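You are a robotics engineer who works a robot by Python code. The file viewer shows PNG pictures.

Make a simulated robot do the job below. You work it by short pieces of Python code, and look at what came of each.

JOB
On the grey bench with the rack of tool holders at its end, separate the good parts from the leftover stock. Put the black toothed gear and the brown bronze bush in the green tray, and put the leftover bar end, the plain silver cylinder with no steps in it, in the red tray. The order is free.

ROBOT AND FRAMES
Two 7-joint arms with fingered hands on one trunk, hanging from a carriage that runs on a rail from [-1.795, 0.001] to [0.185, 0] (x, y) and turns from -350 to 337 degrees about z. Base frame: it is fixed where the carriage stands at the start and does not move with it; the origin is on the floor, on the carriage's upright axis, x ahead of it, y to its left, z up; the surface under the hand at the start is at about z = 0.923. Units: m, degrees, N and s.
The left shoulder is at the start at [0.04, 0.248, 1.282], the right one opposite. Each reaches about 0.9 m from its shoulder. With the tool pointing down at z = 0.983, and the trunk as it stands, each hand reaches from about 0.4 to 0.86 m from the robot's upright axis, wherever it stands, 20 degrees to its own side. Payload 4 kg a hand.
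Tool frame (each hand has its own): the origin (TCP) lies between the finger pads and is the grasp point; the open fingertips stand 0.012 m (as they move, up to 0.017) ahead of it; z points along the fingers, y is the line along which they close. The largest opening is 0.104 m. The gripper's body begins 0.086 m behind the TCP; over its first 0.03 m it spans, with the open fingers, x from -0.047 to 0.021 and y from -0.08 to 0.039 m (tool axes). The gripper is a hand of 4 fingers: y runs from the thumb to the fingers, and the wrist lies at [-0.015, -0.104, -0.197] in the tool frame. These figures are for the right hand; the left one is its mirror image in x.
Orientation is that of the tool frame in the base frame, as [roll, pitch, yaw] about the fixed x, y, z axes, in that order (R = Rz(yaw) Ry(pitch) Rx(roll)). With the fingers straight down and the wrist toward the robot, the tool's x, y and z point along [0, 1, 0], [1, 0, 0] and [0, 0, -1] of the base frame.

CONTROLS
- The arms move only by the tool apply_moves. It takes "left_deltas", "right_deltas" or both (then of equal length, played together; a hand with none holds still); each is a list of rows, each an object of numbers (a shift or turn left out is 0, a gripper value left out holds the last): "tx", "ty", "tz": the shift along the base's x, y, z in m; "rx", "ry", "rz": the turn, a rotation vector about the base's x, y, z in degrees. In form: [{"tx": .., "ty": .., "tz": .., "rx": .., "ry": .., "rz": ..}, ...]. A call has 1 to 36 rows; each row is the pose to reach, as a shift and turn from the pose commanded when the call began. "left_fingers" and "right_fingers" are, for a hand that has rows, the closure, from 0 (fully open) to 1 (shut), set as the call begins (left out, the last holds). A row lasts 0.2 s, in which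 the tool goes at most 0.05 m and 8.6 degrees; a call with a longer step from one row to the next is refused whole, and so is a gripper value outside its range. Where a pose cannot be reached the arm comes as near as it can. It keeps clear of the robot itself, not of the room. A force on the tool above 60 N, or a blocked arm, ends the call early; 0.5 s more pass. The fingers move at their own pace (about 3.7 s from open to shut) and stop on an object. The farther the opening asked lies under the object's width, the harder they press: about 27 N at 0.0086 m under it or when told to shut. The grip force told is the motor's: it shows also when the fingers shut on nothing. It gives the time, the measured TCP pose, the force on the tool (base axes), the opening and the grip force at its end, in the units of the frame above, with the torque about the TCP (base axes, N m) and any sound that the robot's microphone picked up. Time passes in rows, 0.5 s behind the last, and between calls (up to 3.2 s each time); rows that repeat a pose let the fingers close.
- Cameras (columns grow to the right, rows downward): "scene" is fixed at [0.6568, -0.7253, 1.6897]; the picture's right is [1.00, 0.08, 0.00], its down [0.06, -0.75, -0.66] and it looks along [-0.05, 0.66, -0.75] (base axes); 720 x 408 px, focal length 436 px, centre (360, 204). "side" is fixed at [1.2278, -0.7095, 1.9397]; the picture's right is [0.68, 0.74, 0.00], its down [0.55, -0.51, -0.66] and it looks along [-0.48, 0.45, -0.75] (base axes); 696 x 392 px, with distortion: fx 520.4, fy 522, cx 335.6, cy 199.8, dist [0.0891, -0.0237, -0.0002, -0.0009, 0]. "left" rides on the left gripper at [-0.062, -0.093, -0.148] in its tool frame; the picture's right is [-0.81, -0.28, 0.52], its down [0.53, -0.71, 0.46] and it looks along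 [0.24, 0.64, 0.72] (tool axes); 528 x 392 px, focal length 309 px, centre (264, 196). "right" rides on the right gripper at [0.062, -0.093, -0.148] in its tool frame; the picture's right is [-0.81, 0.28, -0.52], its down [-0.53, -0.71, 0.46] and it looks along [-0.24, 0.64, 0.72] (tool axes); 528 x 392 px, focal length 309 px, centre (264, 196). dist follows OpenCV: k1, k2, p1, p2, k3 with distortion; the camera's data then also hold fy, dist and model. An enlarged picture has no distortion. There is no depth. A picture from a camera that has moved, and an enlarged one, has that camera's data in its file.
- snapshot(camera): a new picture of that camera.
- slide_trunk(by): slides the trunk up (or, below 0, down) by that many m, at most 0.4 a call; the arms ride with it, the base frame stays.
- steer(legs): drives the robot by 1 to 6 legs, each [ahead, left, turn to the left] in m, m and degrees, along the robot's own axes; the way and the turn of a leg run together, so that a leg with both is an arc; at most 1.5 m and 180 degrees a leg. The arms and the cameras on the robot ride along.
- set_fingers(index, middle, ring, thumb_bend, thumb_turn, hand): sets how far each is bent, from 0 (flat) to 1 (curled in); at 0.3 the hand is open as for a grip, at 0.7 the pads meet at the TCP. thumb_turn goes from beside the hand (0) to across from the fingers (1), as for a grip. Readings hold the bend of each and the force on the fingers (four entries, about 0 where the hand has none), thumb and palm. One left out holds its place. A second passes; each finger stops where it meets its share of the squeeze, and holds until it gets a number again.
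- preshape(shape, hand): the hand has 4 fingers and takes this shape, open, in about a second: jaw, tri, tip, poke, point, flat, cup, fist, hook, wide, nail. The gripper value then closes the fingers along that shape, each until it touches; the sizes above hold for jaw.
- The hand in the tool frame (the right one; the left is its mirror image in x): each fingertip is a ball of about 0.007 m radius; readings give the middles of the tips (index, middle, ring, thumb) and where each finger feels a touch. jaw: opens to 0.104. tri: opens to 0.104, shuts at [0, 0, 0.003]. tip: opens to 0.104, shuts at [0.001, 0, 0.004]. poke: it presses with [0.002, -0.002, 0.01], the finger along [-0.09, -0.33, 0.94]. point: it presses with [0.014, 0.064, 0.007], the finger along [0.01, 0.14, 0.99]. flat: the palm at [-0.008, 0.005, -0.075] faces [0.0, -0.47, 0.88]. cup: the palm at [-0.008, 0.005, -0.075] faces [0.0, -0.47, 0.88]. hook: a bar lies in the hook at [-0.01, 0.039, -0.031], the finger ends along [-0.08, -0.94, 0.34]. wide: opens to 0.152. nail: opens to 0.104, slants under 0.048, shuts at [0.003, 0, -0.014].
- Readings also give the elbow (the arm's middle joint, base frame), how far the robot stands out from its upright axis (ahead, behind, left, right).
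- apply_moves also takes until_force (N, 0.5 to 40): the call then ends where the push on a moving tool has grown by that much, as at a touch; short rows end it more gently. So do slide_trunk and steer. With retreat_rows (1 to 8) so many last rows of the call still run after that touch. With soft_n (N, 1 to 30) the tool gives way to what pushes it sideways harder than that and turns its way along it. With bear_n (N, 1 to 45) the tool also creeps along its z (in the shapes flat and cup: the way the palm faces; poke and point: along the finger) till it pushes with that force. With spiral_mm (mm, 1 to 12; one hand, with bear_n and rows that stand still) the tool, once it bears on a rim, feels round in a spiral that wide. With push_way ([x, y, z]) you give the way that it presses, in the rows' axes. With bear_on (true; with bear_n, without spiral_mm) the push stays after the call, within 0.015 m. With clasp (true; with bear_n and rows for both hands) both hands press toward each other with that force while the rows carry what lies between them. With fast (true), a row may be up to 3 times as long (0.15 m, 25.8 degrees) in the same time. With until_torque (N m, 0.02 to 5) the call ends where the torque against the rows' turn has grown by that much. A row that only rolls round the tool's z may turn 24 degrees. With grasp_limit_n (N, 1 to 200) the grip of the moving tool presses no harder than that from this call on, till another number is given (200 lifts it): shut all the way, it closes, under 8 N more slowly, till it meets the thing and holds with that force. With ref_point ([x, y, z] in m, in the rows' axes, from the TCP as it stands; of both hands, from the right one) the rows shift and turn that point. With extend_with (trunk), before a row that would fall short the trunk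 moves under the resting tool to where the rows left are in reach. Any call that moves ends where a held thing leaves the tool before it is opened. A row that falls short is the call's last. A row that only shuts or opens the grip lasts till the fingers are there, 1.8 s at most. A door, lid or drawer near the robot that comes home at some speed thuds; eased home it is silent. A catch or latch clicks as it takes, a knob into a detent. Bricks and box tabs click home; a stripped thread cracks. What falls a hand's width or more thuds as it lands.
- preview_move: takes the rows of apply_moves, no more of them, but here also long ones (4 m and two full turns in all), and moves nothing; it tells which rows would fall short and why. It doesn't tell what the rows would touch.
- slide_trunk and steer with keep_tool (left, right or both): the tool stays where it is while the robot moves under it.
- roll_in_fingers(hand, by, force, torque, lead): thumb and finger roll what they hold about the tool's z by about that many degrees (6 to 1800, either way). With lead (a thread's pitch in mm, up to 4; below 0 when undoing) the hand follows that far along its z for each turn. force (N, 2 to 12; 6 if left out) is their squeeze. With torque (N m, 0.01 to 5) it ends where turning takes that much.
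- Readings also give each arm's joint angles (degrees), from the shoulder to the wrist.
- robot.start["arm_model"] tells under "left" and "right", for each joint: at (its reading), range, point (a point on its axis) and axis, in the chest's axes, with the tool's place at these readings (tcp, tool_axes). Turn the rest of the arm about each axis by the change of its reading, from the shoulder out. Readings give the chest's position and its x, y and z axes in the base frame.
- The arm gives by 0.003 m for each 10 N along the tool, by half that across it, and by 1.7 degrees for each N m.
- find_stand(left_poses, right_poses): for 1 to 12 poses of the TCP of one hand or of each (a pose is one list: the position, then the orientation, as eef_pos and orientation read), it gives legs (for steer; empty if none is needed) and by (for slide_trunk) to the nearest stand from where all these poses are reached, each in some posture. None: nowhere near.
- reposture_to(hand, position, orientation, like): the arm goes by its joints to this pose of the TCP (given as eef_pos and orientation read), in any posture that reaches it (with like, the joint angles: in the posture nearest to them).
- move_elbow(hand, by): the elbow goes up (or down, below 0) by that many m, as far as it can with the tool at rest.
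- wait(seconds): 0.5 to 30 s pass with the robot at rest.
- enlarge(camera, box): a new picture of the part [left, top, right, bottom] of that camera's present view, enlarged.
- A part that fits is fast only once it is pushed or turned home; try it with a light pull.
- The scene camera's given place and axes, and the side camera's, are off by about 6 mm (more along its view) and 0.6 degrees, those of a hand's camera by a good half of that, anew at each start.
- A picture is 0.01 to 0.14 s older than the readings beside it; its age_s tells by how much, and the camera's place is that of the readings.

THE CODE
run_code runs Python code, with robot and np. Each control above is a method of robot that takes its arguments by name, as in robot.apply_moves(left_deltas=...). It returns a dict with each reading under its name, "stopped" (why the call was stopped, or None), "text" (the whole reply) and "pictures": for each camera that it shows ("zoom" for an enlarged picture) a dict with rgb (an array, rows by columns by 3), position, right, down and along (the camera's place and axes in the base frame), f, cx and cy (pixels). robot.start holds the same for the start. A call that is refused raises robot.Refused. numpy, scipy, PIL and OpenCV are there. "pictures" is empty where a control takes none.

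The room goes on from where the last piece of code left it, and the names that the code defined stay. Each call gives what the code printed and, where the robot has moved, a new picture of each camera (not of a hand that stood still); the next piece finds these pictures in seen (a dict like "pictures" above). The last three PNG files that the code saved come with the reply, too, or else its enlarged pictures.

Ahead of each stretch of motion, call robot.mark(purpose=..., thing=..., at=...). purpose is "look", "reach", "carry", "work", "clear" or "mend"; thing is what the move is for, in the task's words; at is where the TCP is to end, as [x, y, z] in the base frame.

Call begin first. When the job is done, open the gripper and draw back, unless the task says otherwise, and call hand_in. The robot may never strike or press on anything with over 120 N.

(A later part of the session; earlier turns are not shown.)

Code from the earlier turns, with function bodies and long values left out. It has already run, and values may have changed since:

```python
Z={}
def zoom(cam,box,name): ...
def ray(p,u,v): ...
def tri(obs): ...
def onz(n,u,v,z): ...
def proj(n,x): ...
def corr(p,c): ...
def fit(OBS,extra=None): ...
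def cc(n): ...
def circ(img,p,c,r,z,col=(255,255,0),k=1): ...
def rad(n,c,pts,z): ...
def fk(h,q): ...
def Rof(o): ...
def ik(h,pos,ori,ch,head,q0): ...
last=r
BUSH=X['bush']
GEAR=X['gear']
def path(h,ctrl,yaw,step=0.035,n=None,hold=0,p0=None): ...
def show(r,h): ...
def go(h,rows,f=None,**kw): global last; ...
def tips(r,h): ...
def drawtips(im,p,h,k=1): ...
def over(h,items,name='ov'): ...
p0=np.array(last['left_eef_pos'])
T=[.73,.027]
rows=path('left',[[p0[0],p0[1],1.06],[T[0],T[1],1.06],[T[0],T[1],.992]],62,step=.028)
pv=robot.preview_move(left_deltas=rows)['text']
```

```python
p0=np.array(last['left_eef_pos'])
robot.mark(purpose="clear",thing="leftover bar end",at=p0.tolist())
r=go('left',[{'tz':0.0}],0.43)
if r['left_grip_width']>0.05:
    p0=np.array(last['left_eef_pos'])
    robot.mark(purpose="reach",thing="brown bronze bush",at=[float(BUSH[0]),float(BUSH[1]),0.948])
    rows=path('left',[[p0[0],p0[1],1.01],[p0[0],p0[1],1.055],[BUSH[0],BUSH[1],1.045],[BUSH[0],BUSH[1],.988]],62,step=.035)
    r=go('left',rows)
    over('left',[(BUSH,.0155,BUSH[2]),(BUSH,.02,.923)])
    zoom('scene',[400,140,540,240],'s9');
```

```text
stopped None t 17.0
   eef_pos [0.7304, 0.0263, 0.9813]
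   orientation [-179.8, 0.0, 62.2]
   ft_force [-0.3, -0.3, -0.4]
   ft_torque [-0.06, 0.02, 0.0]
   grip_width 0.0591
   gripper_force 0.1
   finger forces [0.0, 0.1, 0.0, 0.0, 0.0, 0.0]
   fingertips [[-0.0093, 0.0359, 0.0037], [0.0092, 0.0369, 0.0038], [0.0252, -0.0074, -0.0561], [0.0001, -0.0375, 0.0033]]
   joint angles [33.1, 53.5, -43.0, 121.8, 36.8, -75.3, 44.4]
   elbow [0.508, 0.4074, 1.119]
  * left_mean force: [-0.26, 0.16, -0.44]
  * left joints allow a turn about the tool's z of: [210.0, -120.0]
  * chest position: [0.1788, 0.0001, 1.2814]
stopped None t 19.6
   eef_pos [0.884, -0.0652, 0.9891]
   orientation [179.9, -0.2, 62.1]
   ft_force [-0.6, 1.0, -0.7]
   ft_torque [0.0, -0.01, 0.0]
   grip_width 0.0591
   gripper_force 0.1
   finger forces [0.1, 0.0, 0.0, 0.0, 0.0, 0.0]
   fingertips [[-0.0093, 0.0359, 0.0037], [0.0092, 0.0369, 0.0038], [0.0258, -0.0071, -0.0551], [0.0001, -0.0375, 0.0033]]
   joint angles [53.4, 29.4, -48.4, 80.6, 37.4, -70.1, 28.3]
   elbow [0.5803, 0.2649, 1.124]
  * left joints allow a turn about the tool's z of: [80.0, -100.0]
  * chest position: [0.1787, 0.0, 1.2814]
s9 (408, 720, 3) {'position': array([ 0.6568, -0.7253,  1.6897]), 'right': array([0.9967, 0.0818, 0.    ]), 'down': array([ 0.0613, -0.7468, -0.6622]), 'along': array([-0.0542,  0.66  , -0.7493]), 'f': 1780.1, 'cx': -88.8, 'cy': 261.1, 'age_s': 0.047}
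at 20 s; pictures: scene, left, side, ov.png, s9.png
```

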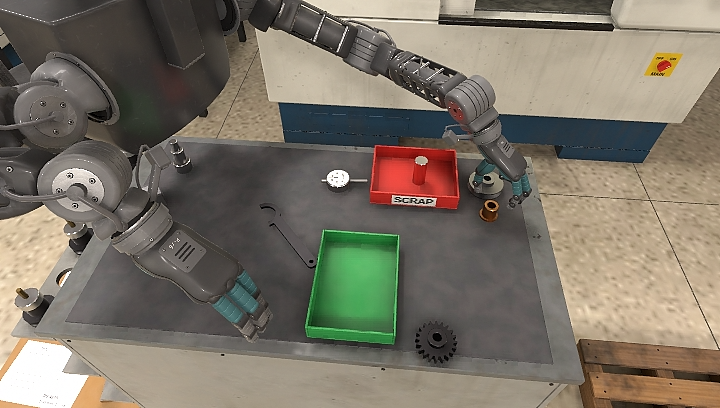

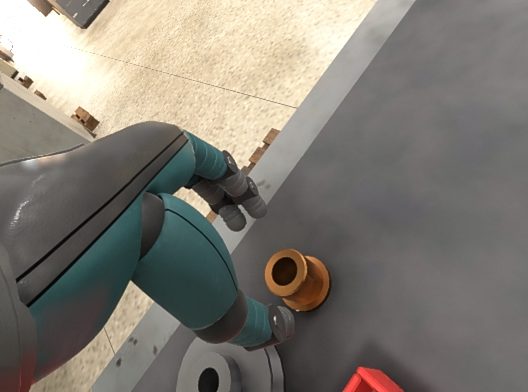

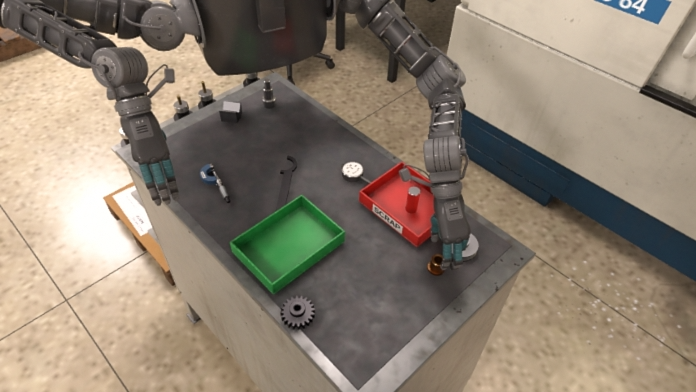

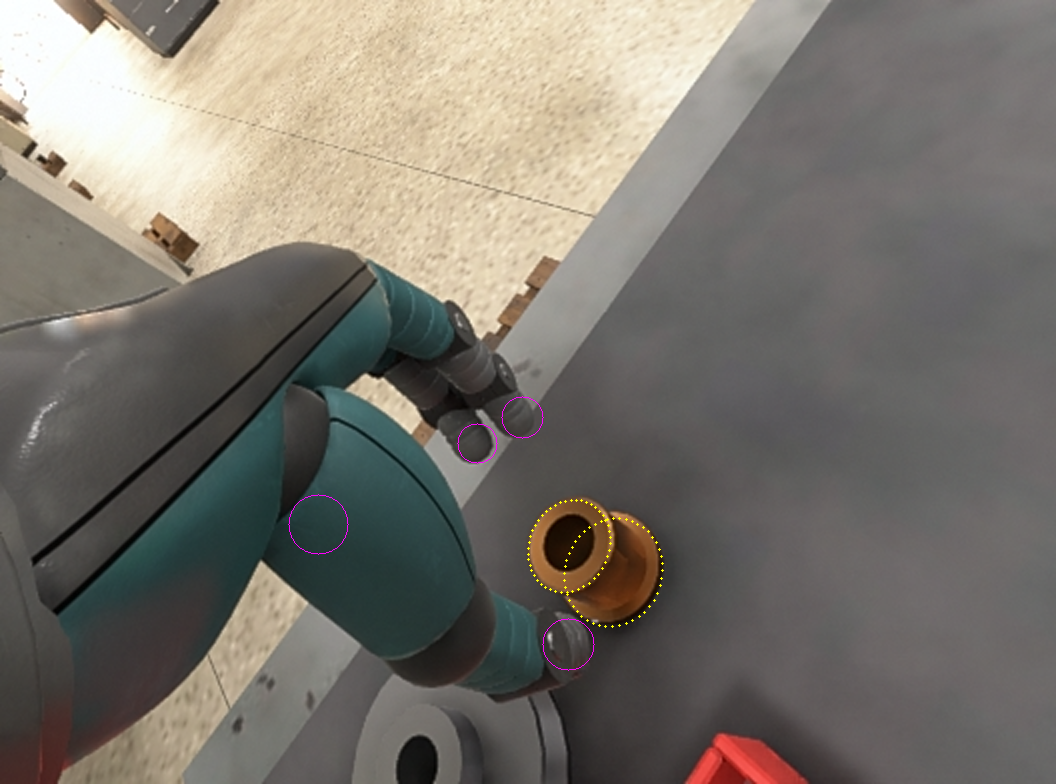

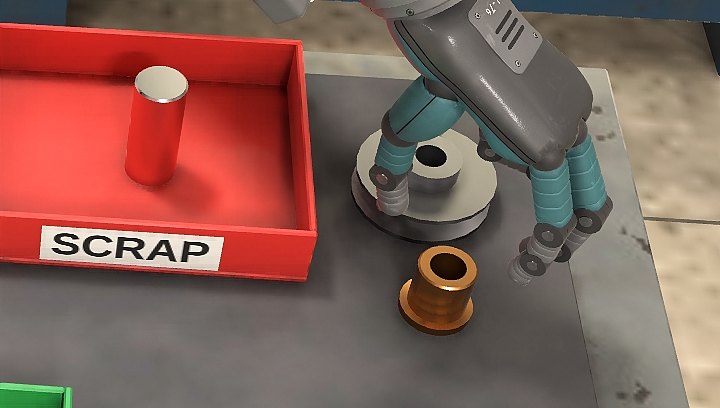

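```python
rows=path('left',[[BUSH[0],BUSH[1],.949]],None,step=.015,p0=[BUSH[0],BUSH[1],.988])
r=go('left',rows)
if r['stopped'] is None and max(r['left_finger forces'])<0.6:
    s=zoom('scene',[465,185,515,235],'s10');q=proj(cc('s10'),BUSH).astype(int);print(q,s['rgb'][q[1],q[0]])
over('left',[(BUSH,.0155,BUSH[2]),(BUSH,.02,.923)])
im=Z['lx']['rgb'].astype(int);m=(im[...,0]>im[...,1]+20)&(im[...,1]>im[...,2]+18)&(im[...,2]<110)
ys,xs=np.nonzero(m[200:,:]);c=np.array([np.median(xs),np.median(ys)+200]);e=proj(cc('lx'),[BUSH[0],BUSH[1],.94]);print(c,e)
if np.linalg.norm(c-e)<7: r=go('left',[{'tz':0.0}],1.0)
```

```text
stopped None t 20.8
   eef_pos [0.8868, -0.0661, 0.9497]
   orientation [179.9, -0.2, 62.1]
   ft_force [-0.5, -0.1, 0.2]
   ft_torque [0.02, -0.02, 0.0]
   grip_width 0.0591
   gripper_force 0.1
   finger forces [0.0, 0.0, 0.0, 0.1, 0.0, 0.0]
   fingertips [[-0.0093, 0.0359, 0.0037], [0.0092, 0.0369, 0.0038], [0.0258, -0.0071, -0.0551], [0.0001, -0.0375, 0.0033]]
   joint angles [50.7, 28.5, -49.2, 78.0, 35.5, -65.7, 28.2]
   elbow [0.575, 0.2626, 1.1097]
  * left joints allow a turn about the tool's z of: [80.0, -100.0]
  * chest position: [0.1788, 0.0001, 1.2814]
s10 (408, 720, 3) {'position': array([ 0.6568, -0.7253,  1.6897]), 'right': array([0.9967, 0.0818, 0.    ]), 'down': array([ 0.0613, -0.7468, -0.6622]), 'along': array([-0.0542,  0.66  , -0.7493]), 'f': 3560.2, 'cx': -700.8, 'cy': 155.0, 'age_s': 0.043}
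[373 163] [46 26  8]
[274. 267.] [268.54733217 262.76895901]
stopped None t 22.9
   eef_pos [0.8869, -0.0657, 0.9496]
   orientation [179.8, -0.2, 62.2]
   ft_force [-0.2, 0.1, 0.9]
   ft_torque [-0.04, -0.01, 0.0]
   grip_width 0.0272
   gripper_force 19.1
   finger forces [8.7, 6.0, 0.1, 0.1, 13.6, 0.0]
   fingertips [[-0.0095, 0.0204, 0.0044], [0.0091, 0.0179, 0.0033], [0.025, -0.0066, -0.0592], [-0.0003, -0.0228, 0.0021]]
   joint angles [50.7, 28.6, -49.1, 78.1, 35.5, -65.7, 28.2]
   elbow [0.5719, 0.2633, 1.1064]
  * left_mean force: [0.23, -0.1, 0.04]
  * left_touch: [[-0.0074, 0.0157, 0.0036], [0.0046, 0.0154, 0.008], -, [-0.0008, -0.018, 0.0021]]
  * left joints allow a turn about the tool's z of: [80.0, -100.0]
  * chest position: [0.1789, 0.0002, 1.2814]
at 23 s; pictures: scene, left, side, s10.png, ov.png
```

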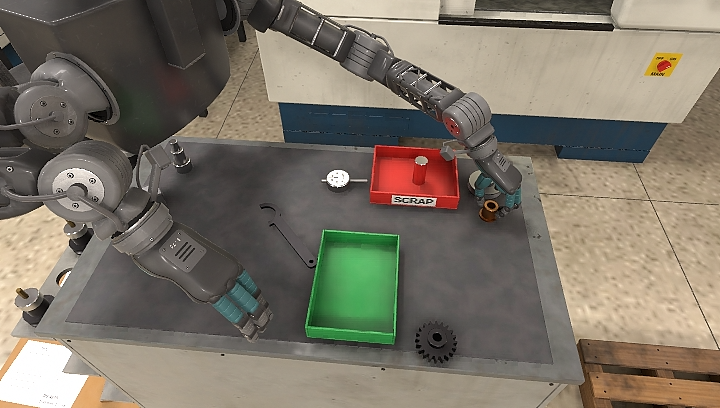

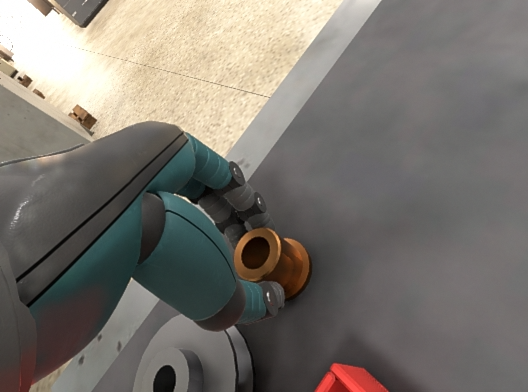

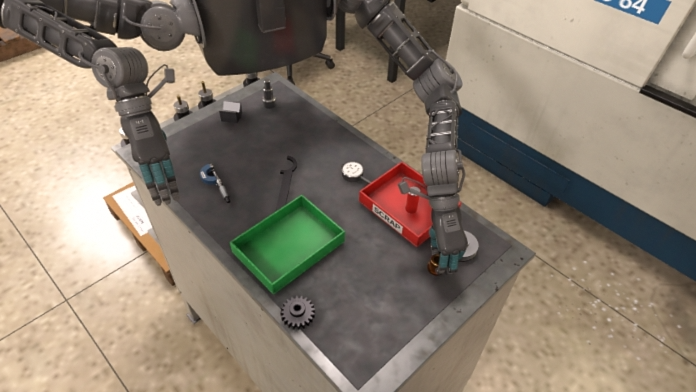

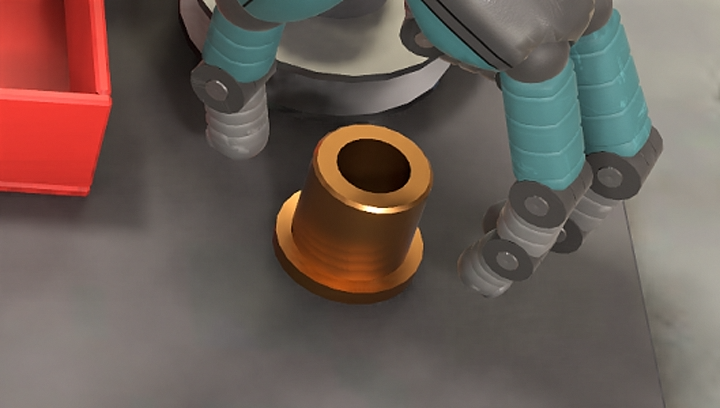

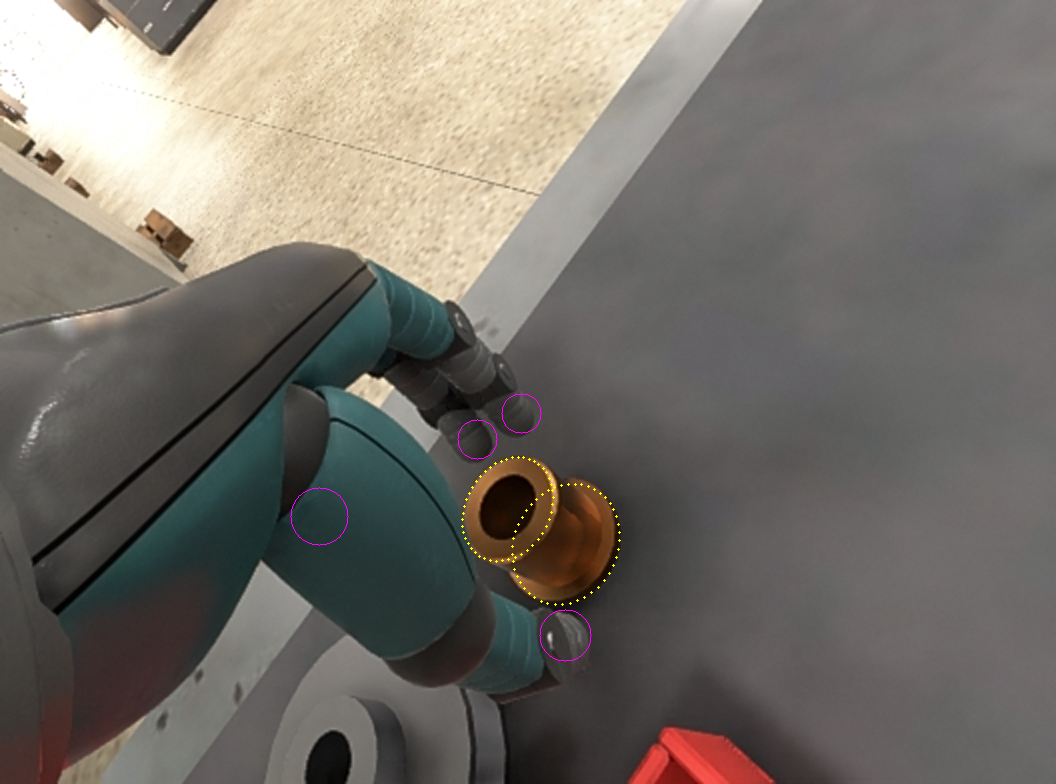

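```python
p0=np.array(last['left_eef_pos']);T=[.61,-.222]
rows=path('left',[[p0[0],p0[1],1.04],[T[0],T[1],1.04],[T[0],T[1],.964]],58,step=.035)
for w in rows: print((p0+[w['tx'],w['ty'],w['tz']-.027]).round(3),end=' ')
pv=robot.preview_move(left_deltas=rows)['text'];print(pv)
if 'every row is in reach' in pv:
    robot.mark(purpose="carry",thing="brown bronze bush",at=[T[0],T[1],0.954])
    r=go('left',rows)
    zoom('side',[220,180,360,300],'d8');zoom('scene',[295,200,415,320],'s8');
```

```text
[ 0.887 -0.066  0.931] [ 0.884 -0.067  0.946] [ 0.878 -0.071  0.963] [ 0.865 -0.078  0.981] [ 0.845 -0.089  0.995] [ 0.821 -0.103  1.004] [ 0.795 -0.118  1.01 ] [ 0.767 -0.133  1.013] [ 0.739 -0.149  1.013] [ 0.711 -0.165  1.011] [ 0.684 -0.18   1.008] [ 0.66  -0.194  1.001] [ 0.638 -0.206  0.99 ] [ 0.623 -0.215  0.976] [ 0.614 -0.22   0.96 ] [ 0.611 -0.222  0.946] [ 0.61  -0.222  0.937] every row is in reach
left fingertips at the last pose, as now bent (base frame): [[0.621, -0.24, 0.96], [0.629, -0.224, 0.961], [0.616, -0.197, 1.023], [0.59, -0.21, 0.961]]
stopped None t 26.7
   eef_pos [0.6094, -0.2209, 0.9639]
   orientation [179.9, 0.0, 57.8]
   ft_force [-0.4, 0.4, -1.9]
   ft_torque [0.01, 0.02, -0.06]
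   grip_width 0.0229
   gripper_force 26.7
   finger forces [15.6, 11.7, 0.0, 0.1, 21.7, 0.0]
   fingertips [[-0.0094, 0.0213, 0.0033], [0.0098, 0.017, 0.0028], [0.0254, -0.004, -0.0665], [0.0003, -0.0215, 0.0024]]
   joint angles [45.7, 14.1, -66.3, 106.7, 17.0, -90.4, 58.5]
   elbow [0.5442, 0.1884, 1.0666]
  * left_touch: [[-0.0073, 0.0165, 0.0054], [0.0064, 0.0134, 0.0078], -, [-0.0014, -0.017, 0.0036]]
  * left joints allow a turn about the tool's z of: [220.0, -40.0]
  * chest position: [0.1787, 0.0002, 1.2814]
d8 (390, 696, 3) {'position': array([ 1.2278, -0.7095,  1.9397]), 'right': array([0.6779, 0.7351, 0.    ]), 'down': array([ 0.5544, -0.5112, -0.6568]), 'along': array([-0.4828,  0.4452, -0.7541]), 'f': 1699.9, 'cx': 496.0, 'cy': 64.2, 'age_s': 0.05}
s8 (408, 720, 3) {'position': array([ 0.6568, -0.7253,  1.6897]), 'right': array([0.9967, 0.0818, 0.    ]), 'down': array([ 0.0613, -0.7468, -0.6622]), 'along': array([-0.0542,  0.66  , -0.7493]), 'f': 1483.4, 'cx': 377.0, 'cy': 13.6, 'age_s': 0.023}
at 27 s; pictures: scene, left, side, d8.png, s8.png
```

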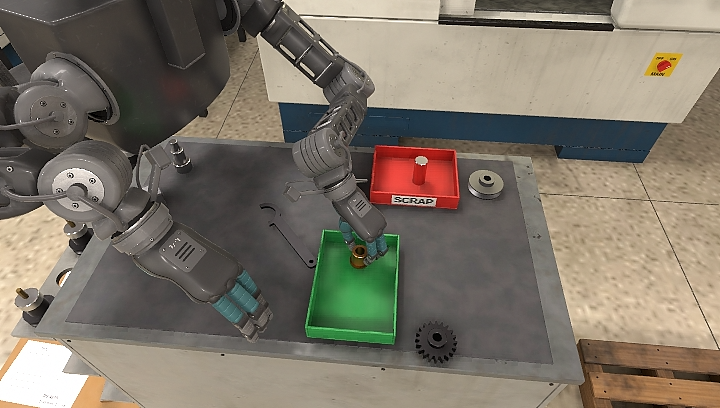

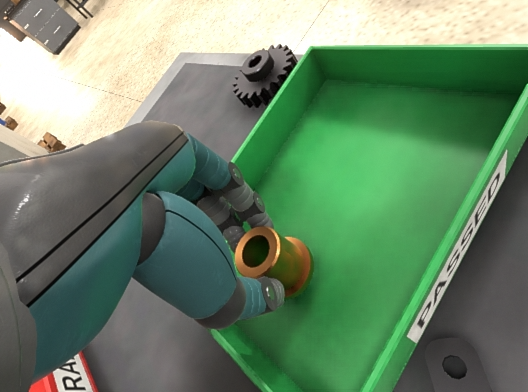

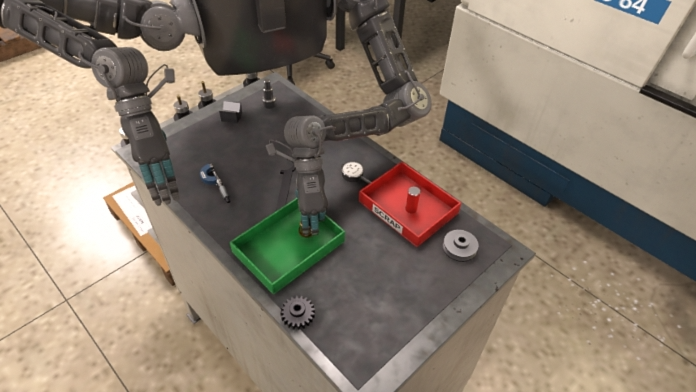

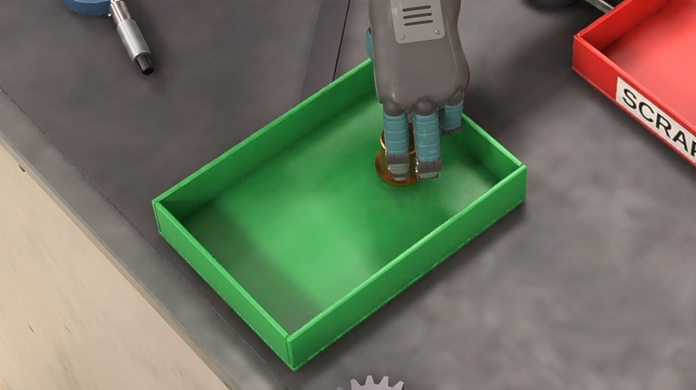

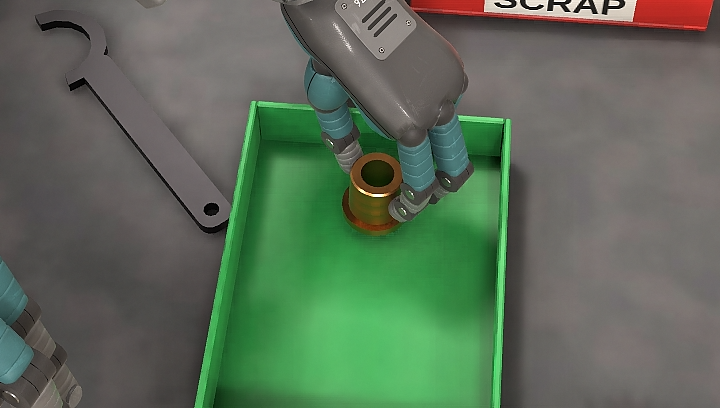

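```python
r=go('left',[{'tz':-z} for z in (.004,.007,.009,.0105,.012,.0135,.015,.0165)],until_force=3)
if r['stopped'] and r['left_eef_pos'][2]<0.9565:
    p0=np.array(last['left_eef_pos']);PK=[.68,-.03,1.13]
    robot.mark(purpose="clear",thing="brown bronze bush",at=PK)
    r=go('left',[{'tz':0.0}],0.45)
    rows=path('left',[[p0[0],p0[1],1.0],[p0[0],p0[1],1.08],PK],65,step=.04)
    pv=robot.preview_move(left_deltas=rows)['text'];print(pv)
    if r['left_grip_width']>0.05 and 'every row is in reach' in pv: r=go('left',rows)
zoom('scene',[390,305,480,375],'s11');
```

```text
stopped stopped in row 5 (left hand): the force on the tool changed by as much as was asked; the commanded pose now lies on the row's line, as far along as the tool got t 28.3
   eef_pos [0.6091, -0.2216, 0.9547]
   orientation [179.9, 0.1, 57.8]
   ft_force [0.1, -0.4, -0.2]
   ft_torque [0.0, -0.01, 0.02]
   grip_width 0.0228
   gripper_force 26.9
   finger forces [15.5, 11.4, 0.0, 0.1, 22.3, 0.1]
   fingertips [[-0.008, 0.0208, 0.0035], [0.0098, 0.017, 0.0028], [0.0254, -0.004, -0.0665], [0.0003, -0.0215, 0.0024]]
   joint angles [45.1, 14.1, -66.8, 106.0, 16.3, -89.4, 58.7]
   elbow [0.5373, 0.1878, 1.0628]
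  * left_touch: [[-0.0073, 0.0168, 0.0047], [0.0065, 0.0142, 0.0081], -, [-0.0016, -0.0174, 0.0031]]
  * left joints allow a turn about the tool's z of: [220.0, -110.0]
  * chest position: [0.1788, 0.0001, 1.2814]
  * stopped in row 5 (left hand): the force on the tool changed by as much as was asked; the commanded pose now lies on the row's line, as far along as the tool got
stopped None t 29.8
   eef_pos [0.6091, -0.2215, 0.9547]
   orientation [179.9, 0.1, 57.8]
   ft_force [0.5, 0.4, 0.2]
   ft_torque [0.0, 0.02, -0.01]
   grip_width 0.0567
   gripper_force 0.1
   finger forces [0.0, 0.1, 0.0, 0.0, 0.0, 0.0]
   fingertips [[-0.0083, 0.0353, 0.004], [0.0094, 0.036, 0.0028], [0.0251, -0.0068, -0.0552], [0.0004, -0.0364, 0.0022]]
   joint angles [45.1, 14.1, -66.7, 106.1, 16.3, -89.3, 58.7]
   elbow [0.5373, 0.1878, 1.0628]
  * left_mean force: [-0.19, 0.01, -0.41]
  * left joints allow a turn about the tool's z of: [220.0, -110.0]
  * chest position: [0.1788, 0.0001, 1.2814]
every row is in reach
left fingertips at the last pose, as now bent (base frame): [[0.708, -0.052, 1.126], [0.716, -0.037, 1.127], [0.684, -0.005, 1.186], [0.646, -0.015, 1.128]]
stopped None t 32.6
   eef_pos [0.6797, -0.03, 1.1302]
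   orientation [180.0, -0.1, 65.2]
   ft_force [-0.1, 1.0, -0.1]
   ft_torque [0.0, 0.0, 0.0]
   grip_width 0.0567
   gripper_force 0.0
   finger forces [0.1, 0.0, 0.0, 0.0, 0.0, 0.1]
   fingertips [[-0.0083, 0.0353, 0.004], [0.0094, 0.036, 0.0028], [0.0251, -0.0068, -0.0557], [0.0004, -0.0364, 0.0022]]
   joint angles [51.1, 39.1, -40.6, 128.2, 42.6, -104.8, 52.0]
   elbow [0.5697, 0.3211, 1.1343]
  * left joints allow a turn about the tool's z of: [220.0, -130.0]
  * chest position: [0.1788, 0.0002, 1.2815]
s11 (408, 720, 3) {'position': array([ 0.6568, -0.7253,  1.6897]), 'right': array([0.9967, 0.0818, 0.    ]), 'down': array([ 0.0613, -0.7468, -0.6622]), 'along': array([-0.0542,  0.66  , -0.7493]), 'f': 2543.0, 'cx': -77.1, 'cy': -588.7, 'age_s': 0.037}
at 33 s; pictures: scene, left, side, s11.png
```

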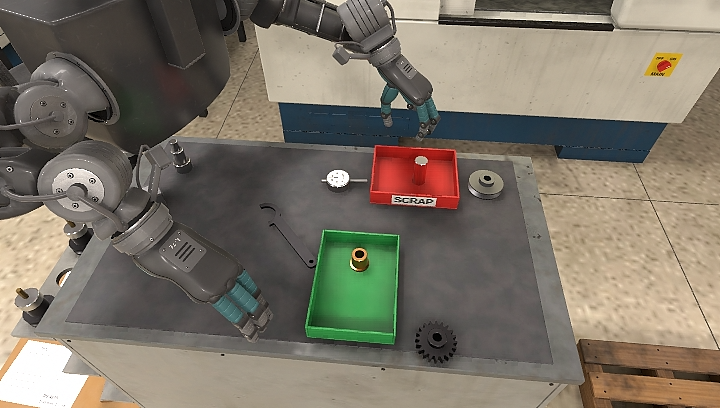

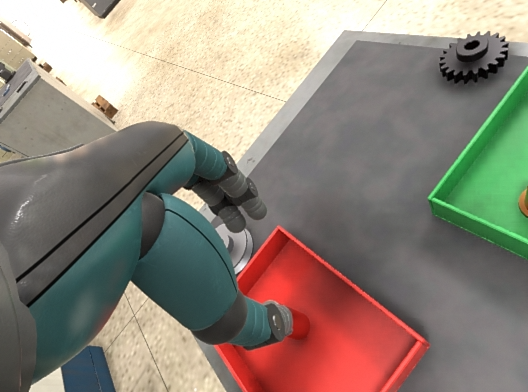

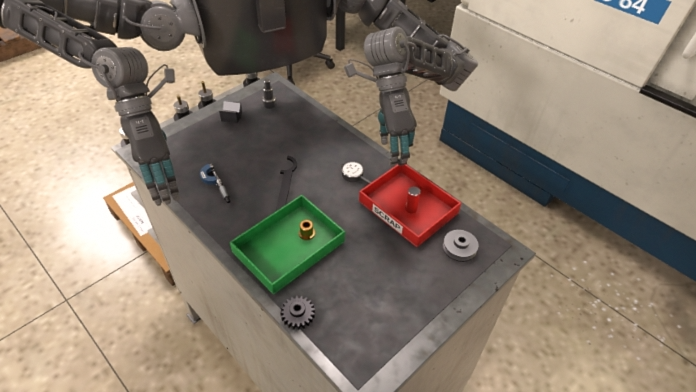

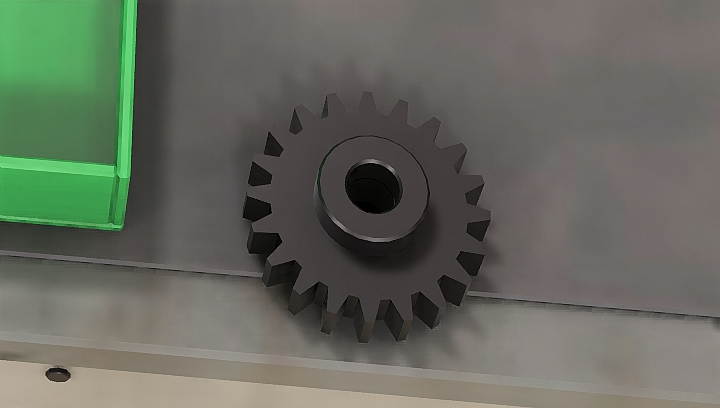

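```python
rows=path('right',[[GEAR[0]-.02,GEAR[1],1.11],[GEAR[0],GEAR[1],.985]],68,step=.042)
pv=robot.preview_move(right_deltas=rows)['text'];print(pv)
if 'every row is in reach' in pv:
    robot.mark(purpose="reach",thing="black toothed gear",at=[float(GEAR[0]),float(GEAR[1]),0.935])
    last=robot.preshape(shape='tri',hand='right')
    r=go('right',rows,0.1)
    over('right',[(GEAR,.0165,GEAR[2]),(GEAR,.037,.937),(GEAR,.037,.923)])
    zoom('scene',[380,280,490,375],'s11');
```

```text
every row is in reach
right fingertips at the last pose, as now bent (base frame): [[0.817, -0.398, 0.982], [0.812, -0.414, 0.981], [0.805, -0.43, 0.985], [0.706, -0.36, 0.983]]
stopped None t 37.2
   eef_pos [0.7613, -0.3824, 0.9844]
   orientation [-180.0, 0.0, 68.1]
   ft_force [-0.6, -1.2, -0.2]
   ft_torque [-0.03, 0.05, 0.02]
   grip_width 0.0924
   gripper_force 0.0
   finger forces [0.1, 0.0, 0.0, 0.1, 0.1, 0.1]
   fingertips [[0.0075, 0.0539, 0.004], [-0.009, 0.0538, 0.0036], [-0.0253, -0.007, -0.0549], [0.0004, -0.0552, 0.0023]]
   joint angles [52.9, 27.0, -50.0, 82.9, 29.6, -75.5, 41.9]
   elbow [0.3239, -0.4505, 1.1193]
  * right joints allow a turn about the tool's z of: [90.0, -100.0]
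  * chest position: [0.1789, 0.0002, 1.2817]
s11 (408, 720, 3) {'position': array([ 0.6568, -0.7253,  1.6897]), 'right': array([0.9967, 0.0818, 0.    ]), 'down': array([ 0.0613, -0.7468, -0.6622]), 'along': array([-0.0542,  0.66  , -0.7493]), 'f': 1873.8, 'cx': 37.9, 'cy': -326.4, 'age_s': 0.038}
at 37 s; pictures: scene, right, side, ov.png, s11.png
```

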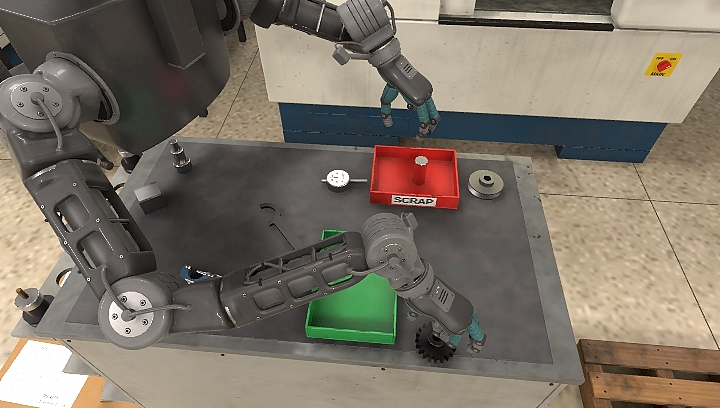

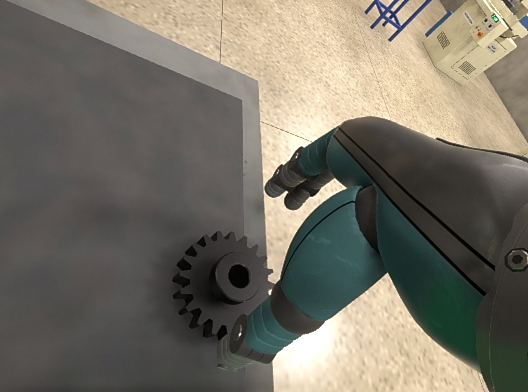

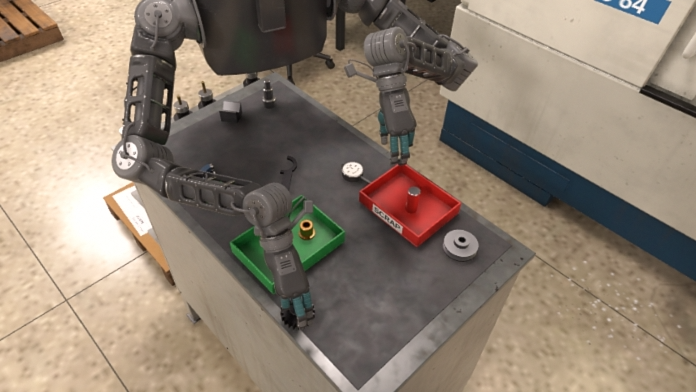

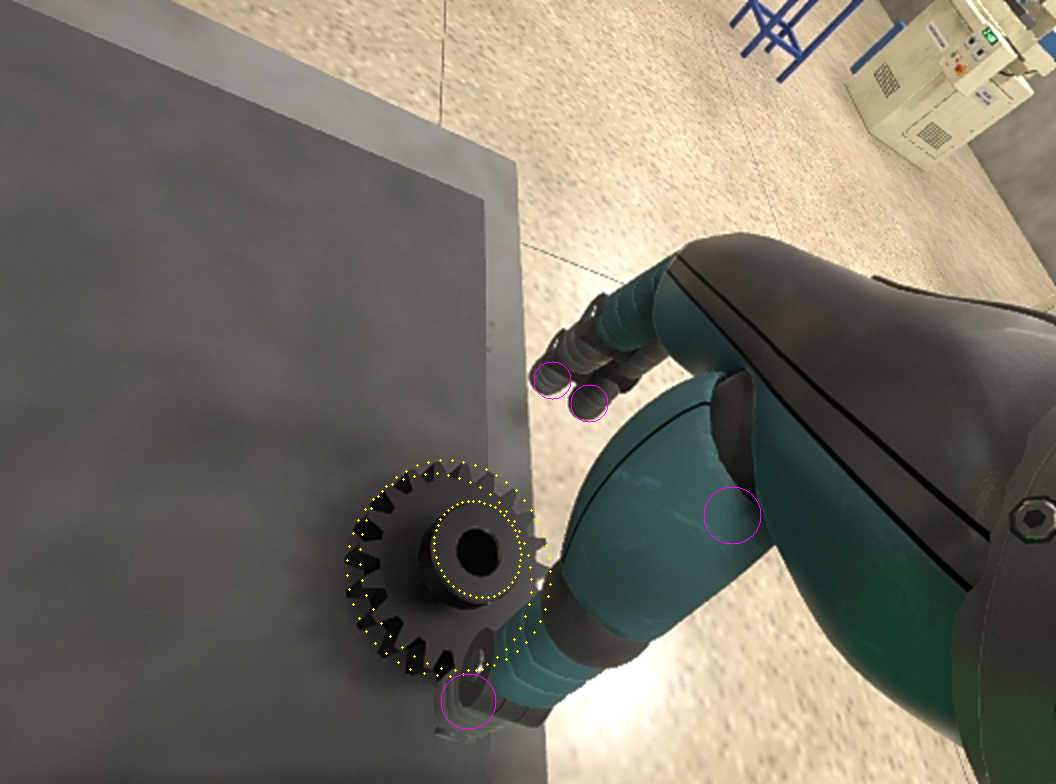

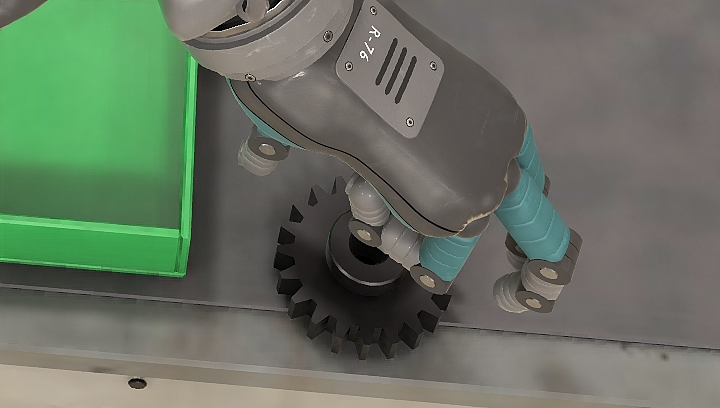

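```python
rows=path('right',[[GEAR[0]-.0005,GEAR[1]+.0005,.9345]],None,n=8,p0=[GEAR[0],GEAR[1],.985])
r=go('right',rows,until_force=4)
over('right',[(GEAR,.0165,GEAR[2]),(GEAR,.037,.937),(GEAR,.037,.923)])
zoom('scene',[380,290,490,385],'s11');zoom('side',[255,275,345,350],'d9');
```

```text
stopped None t 39.7
   eef_pos [0.7619, -0.3826, 0.934]
   orientation [-180.0, 0.0, 68.1]
   ft_force [0.8, 0.6, -0.6]
   ft_torque [0.02, 0.0, -0.01]
   grip_width 0.0924
   gripper_force 0.1
   finger forces [0.1, 0.1, 0.0, 0.1, 0.0, 0.0]
   fingertips [[0.0075, 0.0539, 0.004], [-0.009, 0.0538, 0.0036], [-0.0253, -0.007, -0.0549], [0.0004, -0.0552, 0.0023]]
   joint angles [49.3, 26.1, -51.1, 79.8, 26.8, -70.0, 42.5]
   elbow [0.3167, -0.4424, 1.0985]
  * right joints allow a turn about the tool's z of: [90.0, -90.0]
  * chest position: [0.1788, 0.0001, 1.2817]
s11 (408, 720, 3) {'position': array([ 0.6568, -0.7253,  1.6897]), 'right': array([0.9967, 0.0818, 0.    ]), 'down': array([ 0.0613, -0.7468, -0.6622]), 'along': array([-0.0542,  0.66  , -0.7493]), 'f': 1873.8, 'cx': 37.9, 'cy': -369.3, 'age_s': 0.023}
d9 (390, 696, 3) {'position': array([ 1.2278, -0.7095,  1.9397]), 'right': array([0.6779, 0.7351, 0.    ]), 'down': array([ 0.5544, -0.5112, -0.6568]), 'along': array([-0.4828,  0.4452, -0.7541]), 'f': 2738.0, 'cx': 534.4, 'cy': -393.0, 'age_s': 0.049}
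at 40 s; pictures: scene, right, side, ov.png, s11.png, d9.png
```

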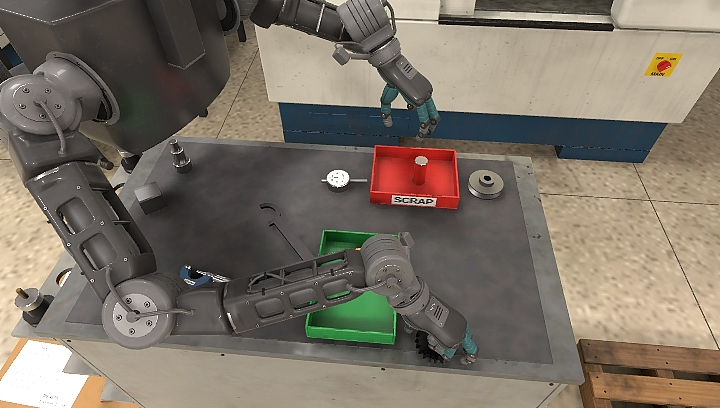

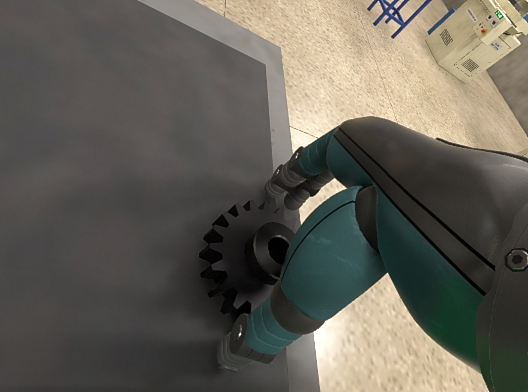

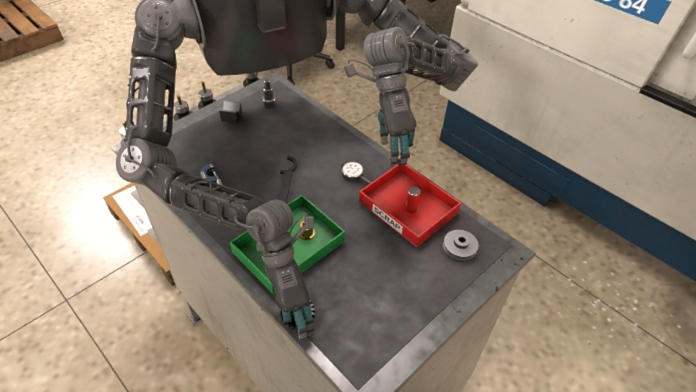

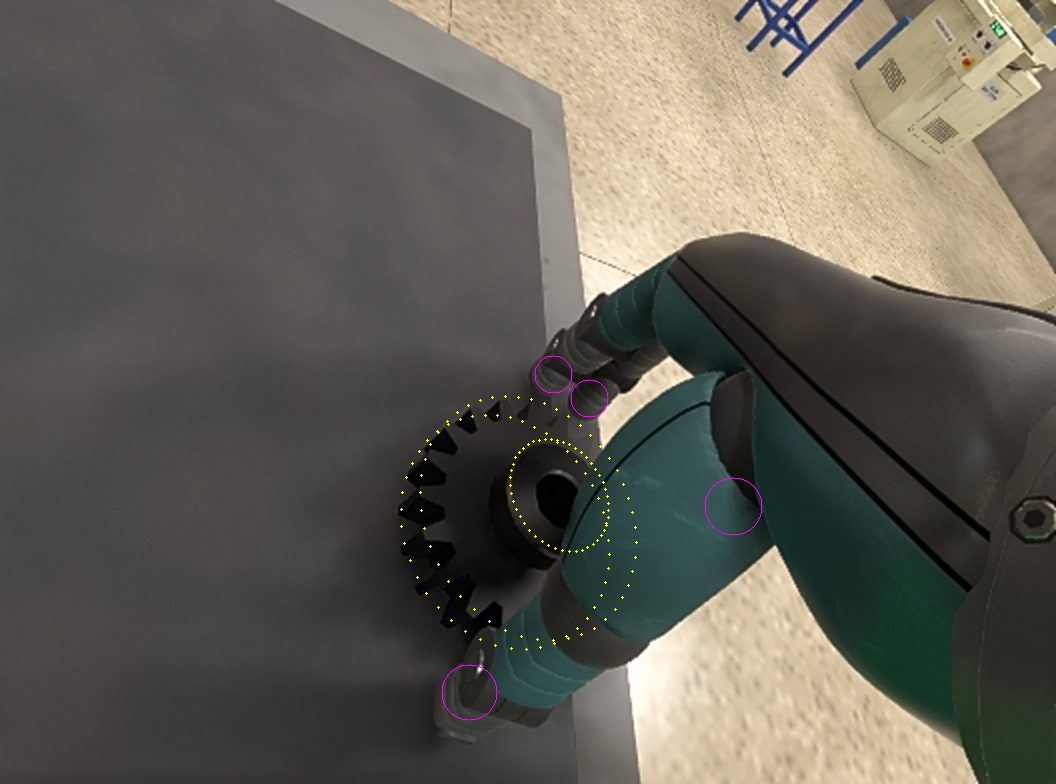

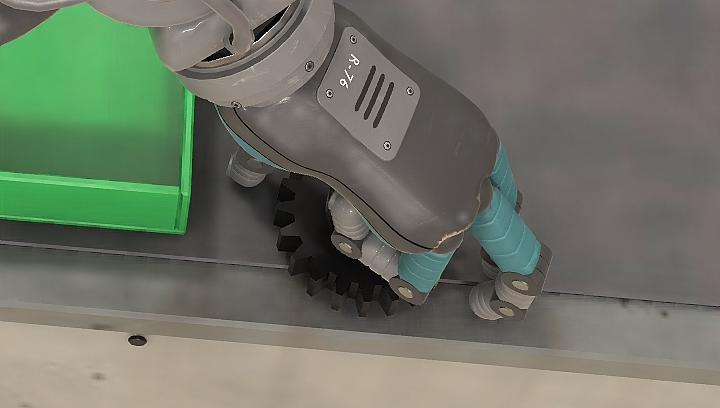

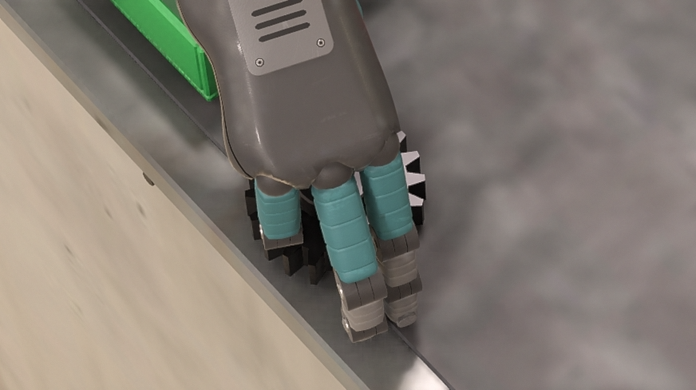

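```python
r=go('right',[{'tz':0.0}],1.0)
zoom('scene',[380,290,490,385],'s11');
```

```text
stopped None t 41.6
   eef_pos [0.7617, -0.3826, 0.9341]
   orientation [-180.0, 0.0, 68.1]
   ft_force [-0.6, 0.0, 0.2]
   ft_torque [0.04, 0.05, 0.02]
   grip_width 0.0664
   gripper_force 27.0
   finger forces [12.1, 13.1, 0.1, 0.0, 25.5, 0.0]
   fingertips [[0.0083, 0.0383, 0.0043], [-0.0093, 0.039, 0.0044], [-0.0247, -0.0073, -0.0597], [0.0003, -0.0418, 0.003]]
   joint angles [49.2, 26.2, -51.1, 79.8, 26.8, -70.0, 42.5]
   elbow [0.3167, -0.4424, 1.0985]
  * right_mean force: [-0.27, -0.17, -0.17]
  * right_touch: [[0.0075, 0.0347, 0.004], [-0.0091, 0.0351, 0.004], -, [0.0001, -0.0367, 0.0025]]
  * right joints allow a turn about the tool's z of: [90.0, -90.0]
  * chest position: [0.1788, 0.0001, 1.2817]
s11 (408, 720, 3) {'position': array([ 0.6568, -0.7253,  1.6897]), 'right': array([0.9967, 0.0818, 0.    ]), 'down': array([ 0.0613, -0.7468, -0.6622]), 'along': array([-0.0542,  0.66  , -0.7493]), 'f': 1873.8, 'cx': 37.9, 'cy': -369.3, 'age_s': 0.05}
at 42 s; pictures: scene, right, side, s11.png
```

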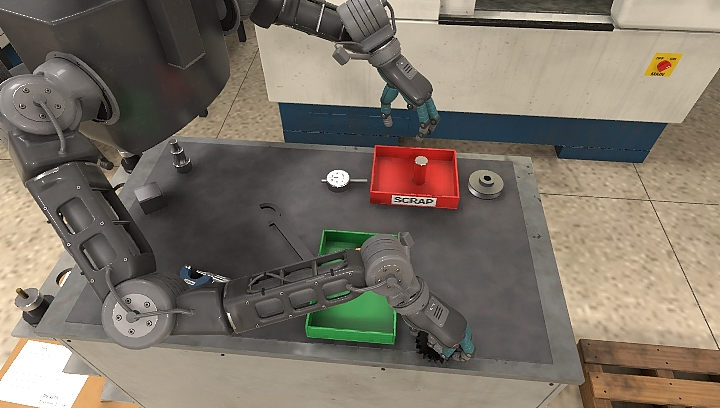

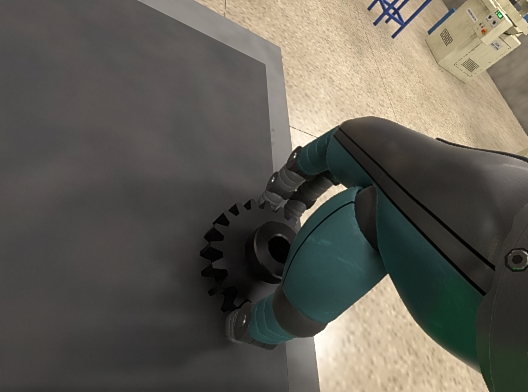

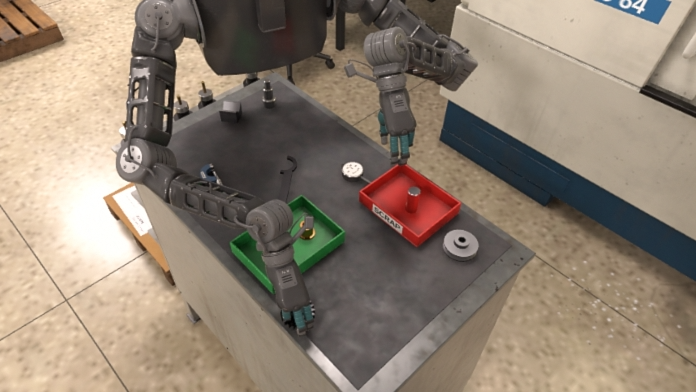

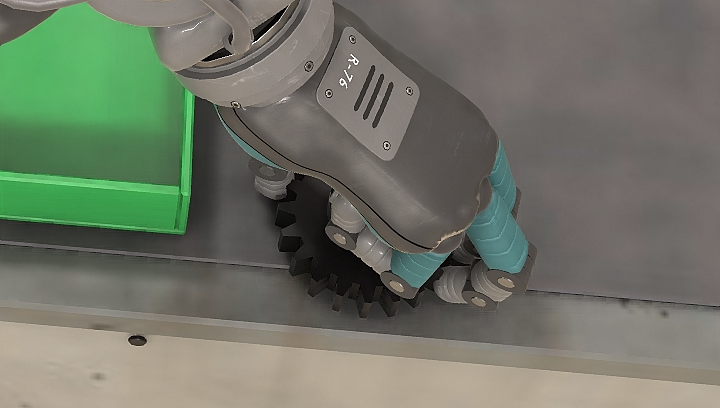

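```python
p0=np.array(last['right_eef_pos']);T=[.603,-.318]
rows=path('right',[[p0[0],p0[1],.96],[p0[0],p0[1]+.02,1.015],[T[0],T[1],1.015],[T[0],T[1],.975],[T[0],T[1],.95]],66,step=.026)
for w in rows: print((p0+[w['tx'],w['ty'],w['tz']-.011]).round(3),end=' ')
pv=robot.preview_move(right_deltas=rows)['text'];print(pv)
if 'every row is in reach' in pv:
    robot.mark(purpose="carry",thing="black toothed gear",at=[T[0],T[1],0.939])
    r=go('right',rows)
    zoom('side',[220,180,360,300],'d8');zoom('scene',[295,230,415,350],'s8');
```

```text
[ 0.762 -0.382  0.93 ] [ 0.762 -0.381  0.941] [ 0.762 -0.379  0.956] [ 0.762 -0.374  0.973] [ 0.755 -0.366  0.99 ] [ 0.736 -0.357  0.999] [ 0.714 -0.35   1.003] [ 0.69  -0.343  1.004] [ 0.667 -0.336  1.004] [ 0.644 -0.33   1.002] [ 0.623 -0.323  0.999] [ 0.605 -0.319  0.99 ] [ 0.603 -0.318  0.972] [ 0.603 -0.318  0.957] [ 0.603 -0.318  0.946] [ 0.603 -0.318  0.939] every row is in reach
right fingertips at the last pose, as now bent (base frame): [[0.641, -0.324, 0.947], [0.634, -0.341, 0.947], [0.585, -0.337, 1.011], [0.564, -0.3, 0.948]]
stopped None t 45.3
   eef_pos [0.6019, -0.3162, 0.95]
   orientation [179.8, 0.0, 66.2]
   ft_force [1.3, 0.6, -5.0]
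   ft_torque [-0.01, -0.04, 0.0]
   grip_width 0.0651
   gripper_force 27.0
   finger forces [12.1, 13.1, 0.1, 0.0, 25.6, 0.0]
   fingertips [[0.0083, 0.0383, 0.0043], [-0.0093, 0.039, 0.0044], [-0.0245, -0.0044, -0.066], [0.0003, -0.0418, 0.003]]
   joint angles [34.5, 41.6, -51.3, 119.4, 21.1, -85.9, 60.2]
   elbow [0.219, -0.4898, 1.0802]
  * right_touch: [[0.0074, 0.0353, 0.0034], [-0.0095, 0.0345, 0.0038], -, [0.0001, -0.0369, 0.0029]]
  * right joints allow a turn about the tool's z of: [40.0, -230.0]
  * chest position: [0.1786, 0.0003, 1.2818]
d8 (390, 696, 3) {'position': array([ 1.2278, -0.7095,  1.9397]), 'right': array([0.6779, 0.7351, 0.    ]), 'down': array([ 0.5544, -0.5112, -0.6568]), 'along': array([-0.4828,  0.4452, -0.7541]), 'f': 1699.9, 'cx': 496.0, 'cy': 64.2, 'age_s': 0.03}
s8 (408, 720, 3) {'position': array([ 0.6568, -0.7253,  1.6897]), 'right': array([0.9967, 0.0818, 0.    ]), 'down': array([ 0.0613, -0.7468, -0.6622]), 'along': array([-0.0542,  0.66  , -0.7493]), 'f': 1483.4, 'cx': 377.0, 'cy': -88.4, 'age_s': 0.037}
at 45 s; pictures: scene, right, side, d8.png, s8.png
```

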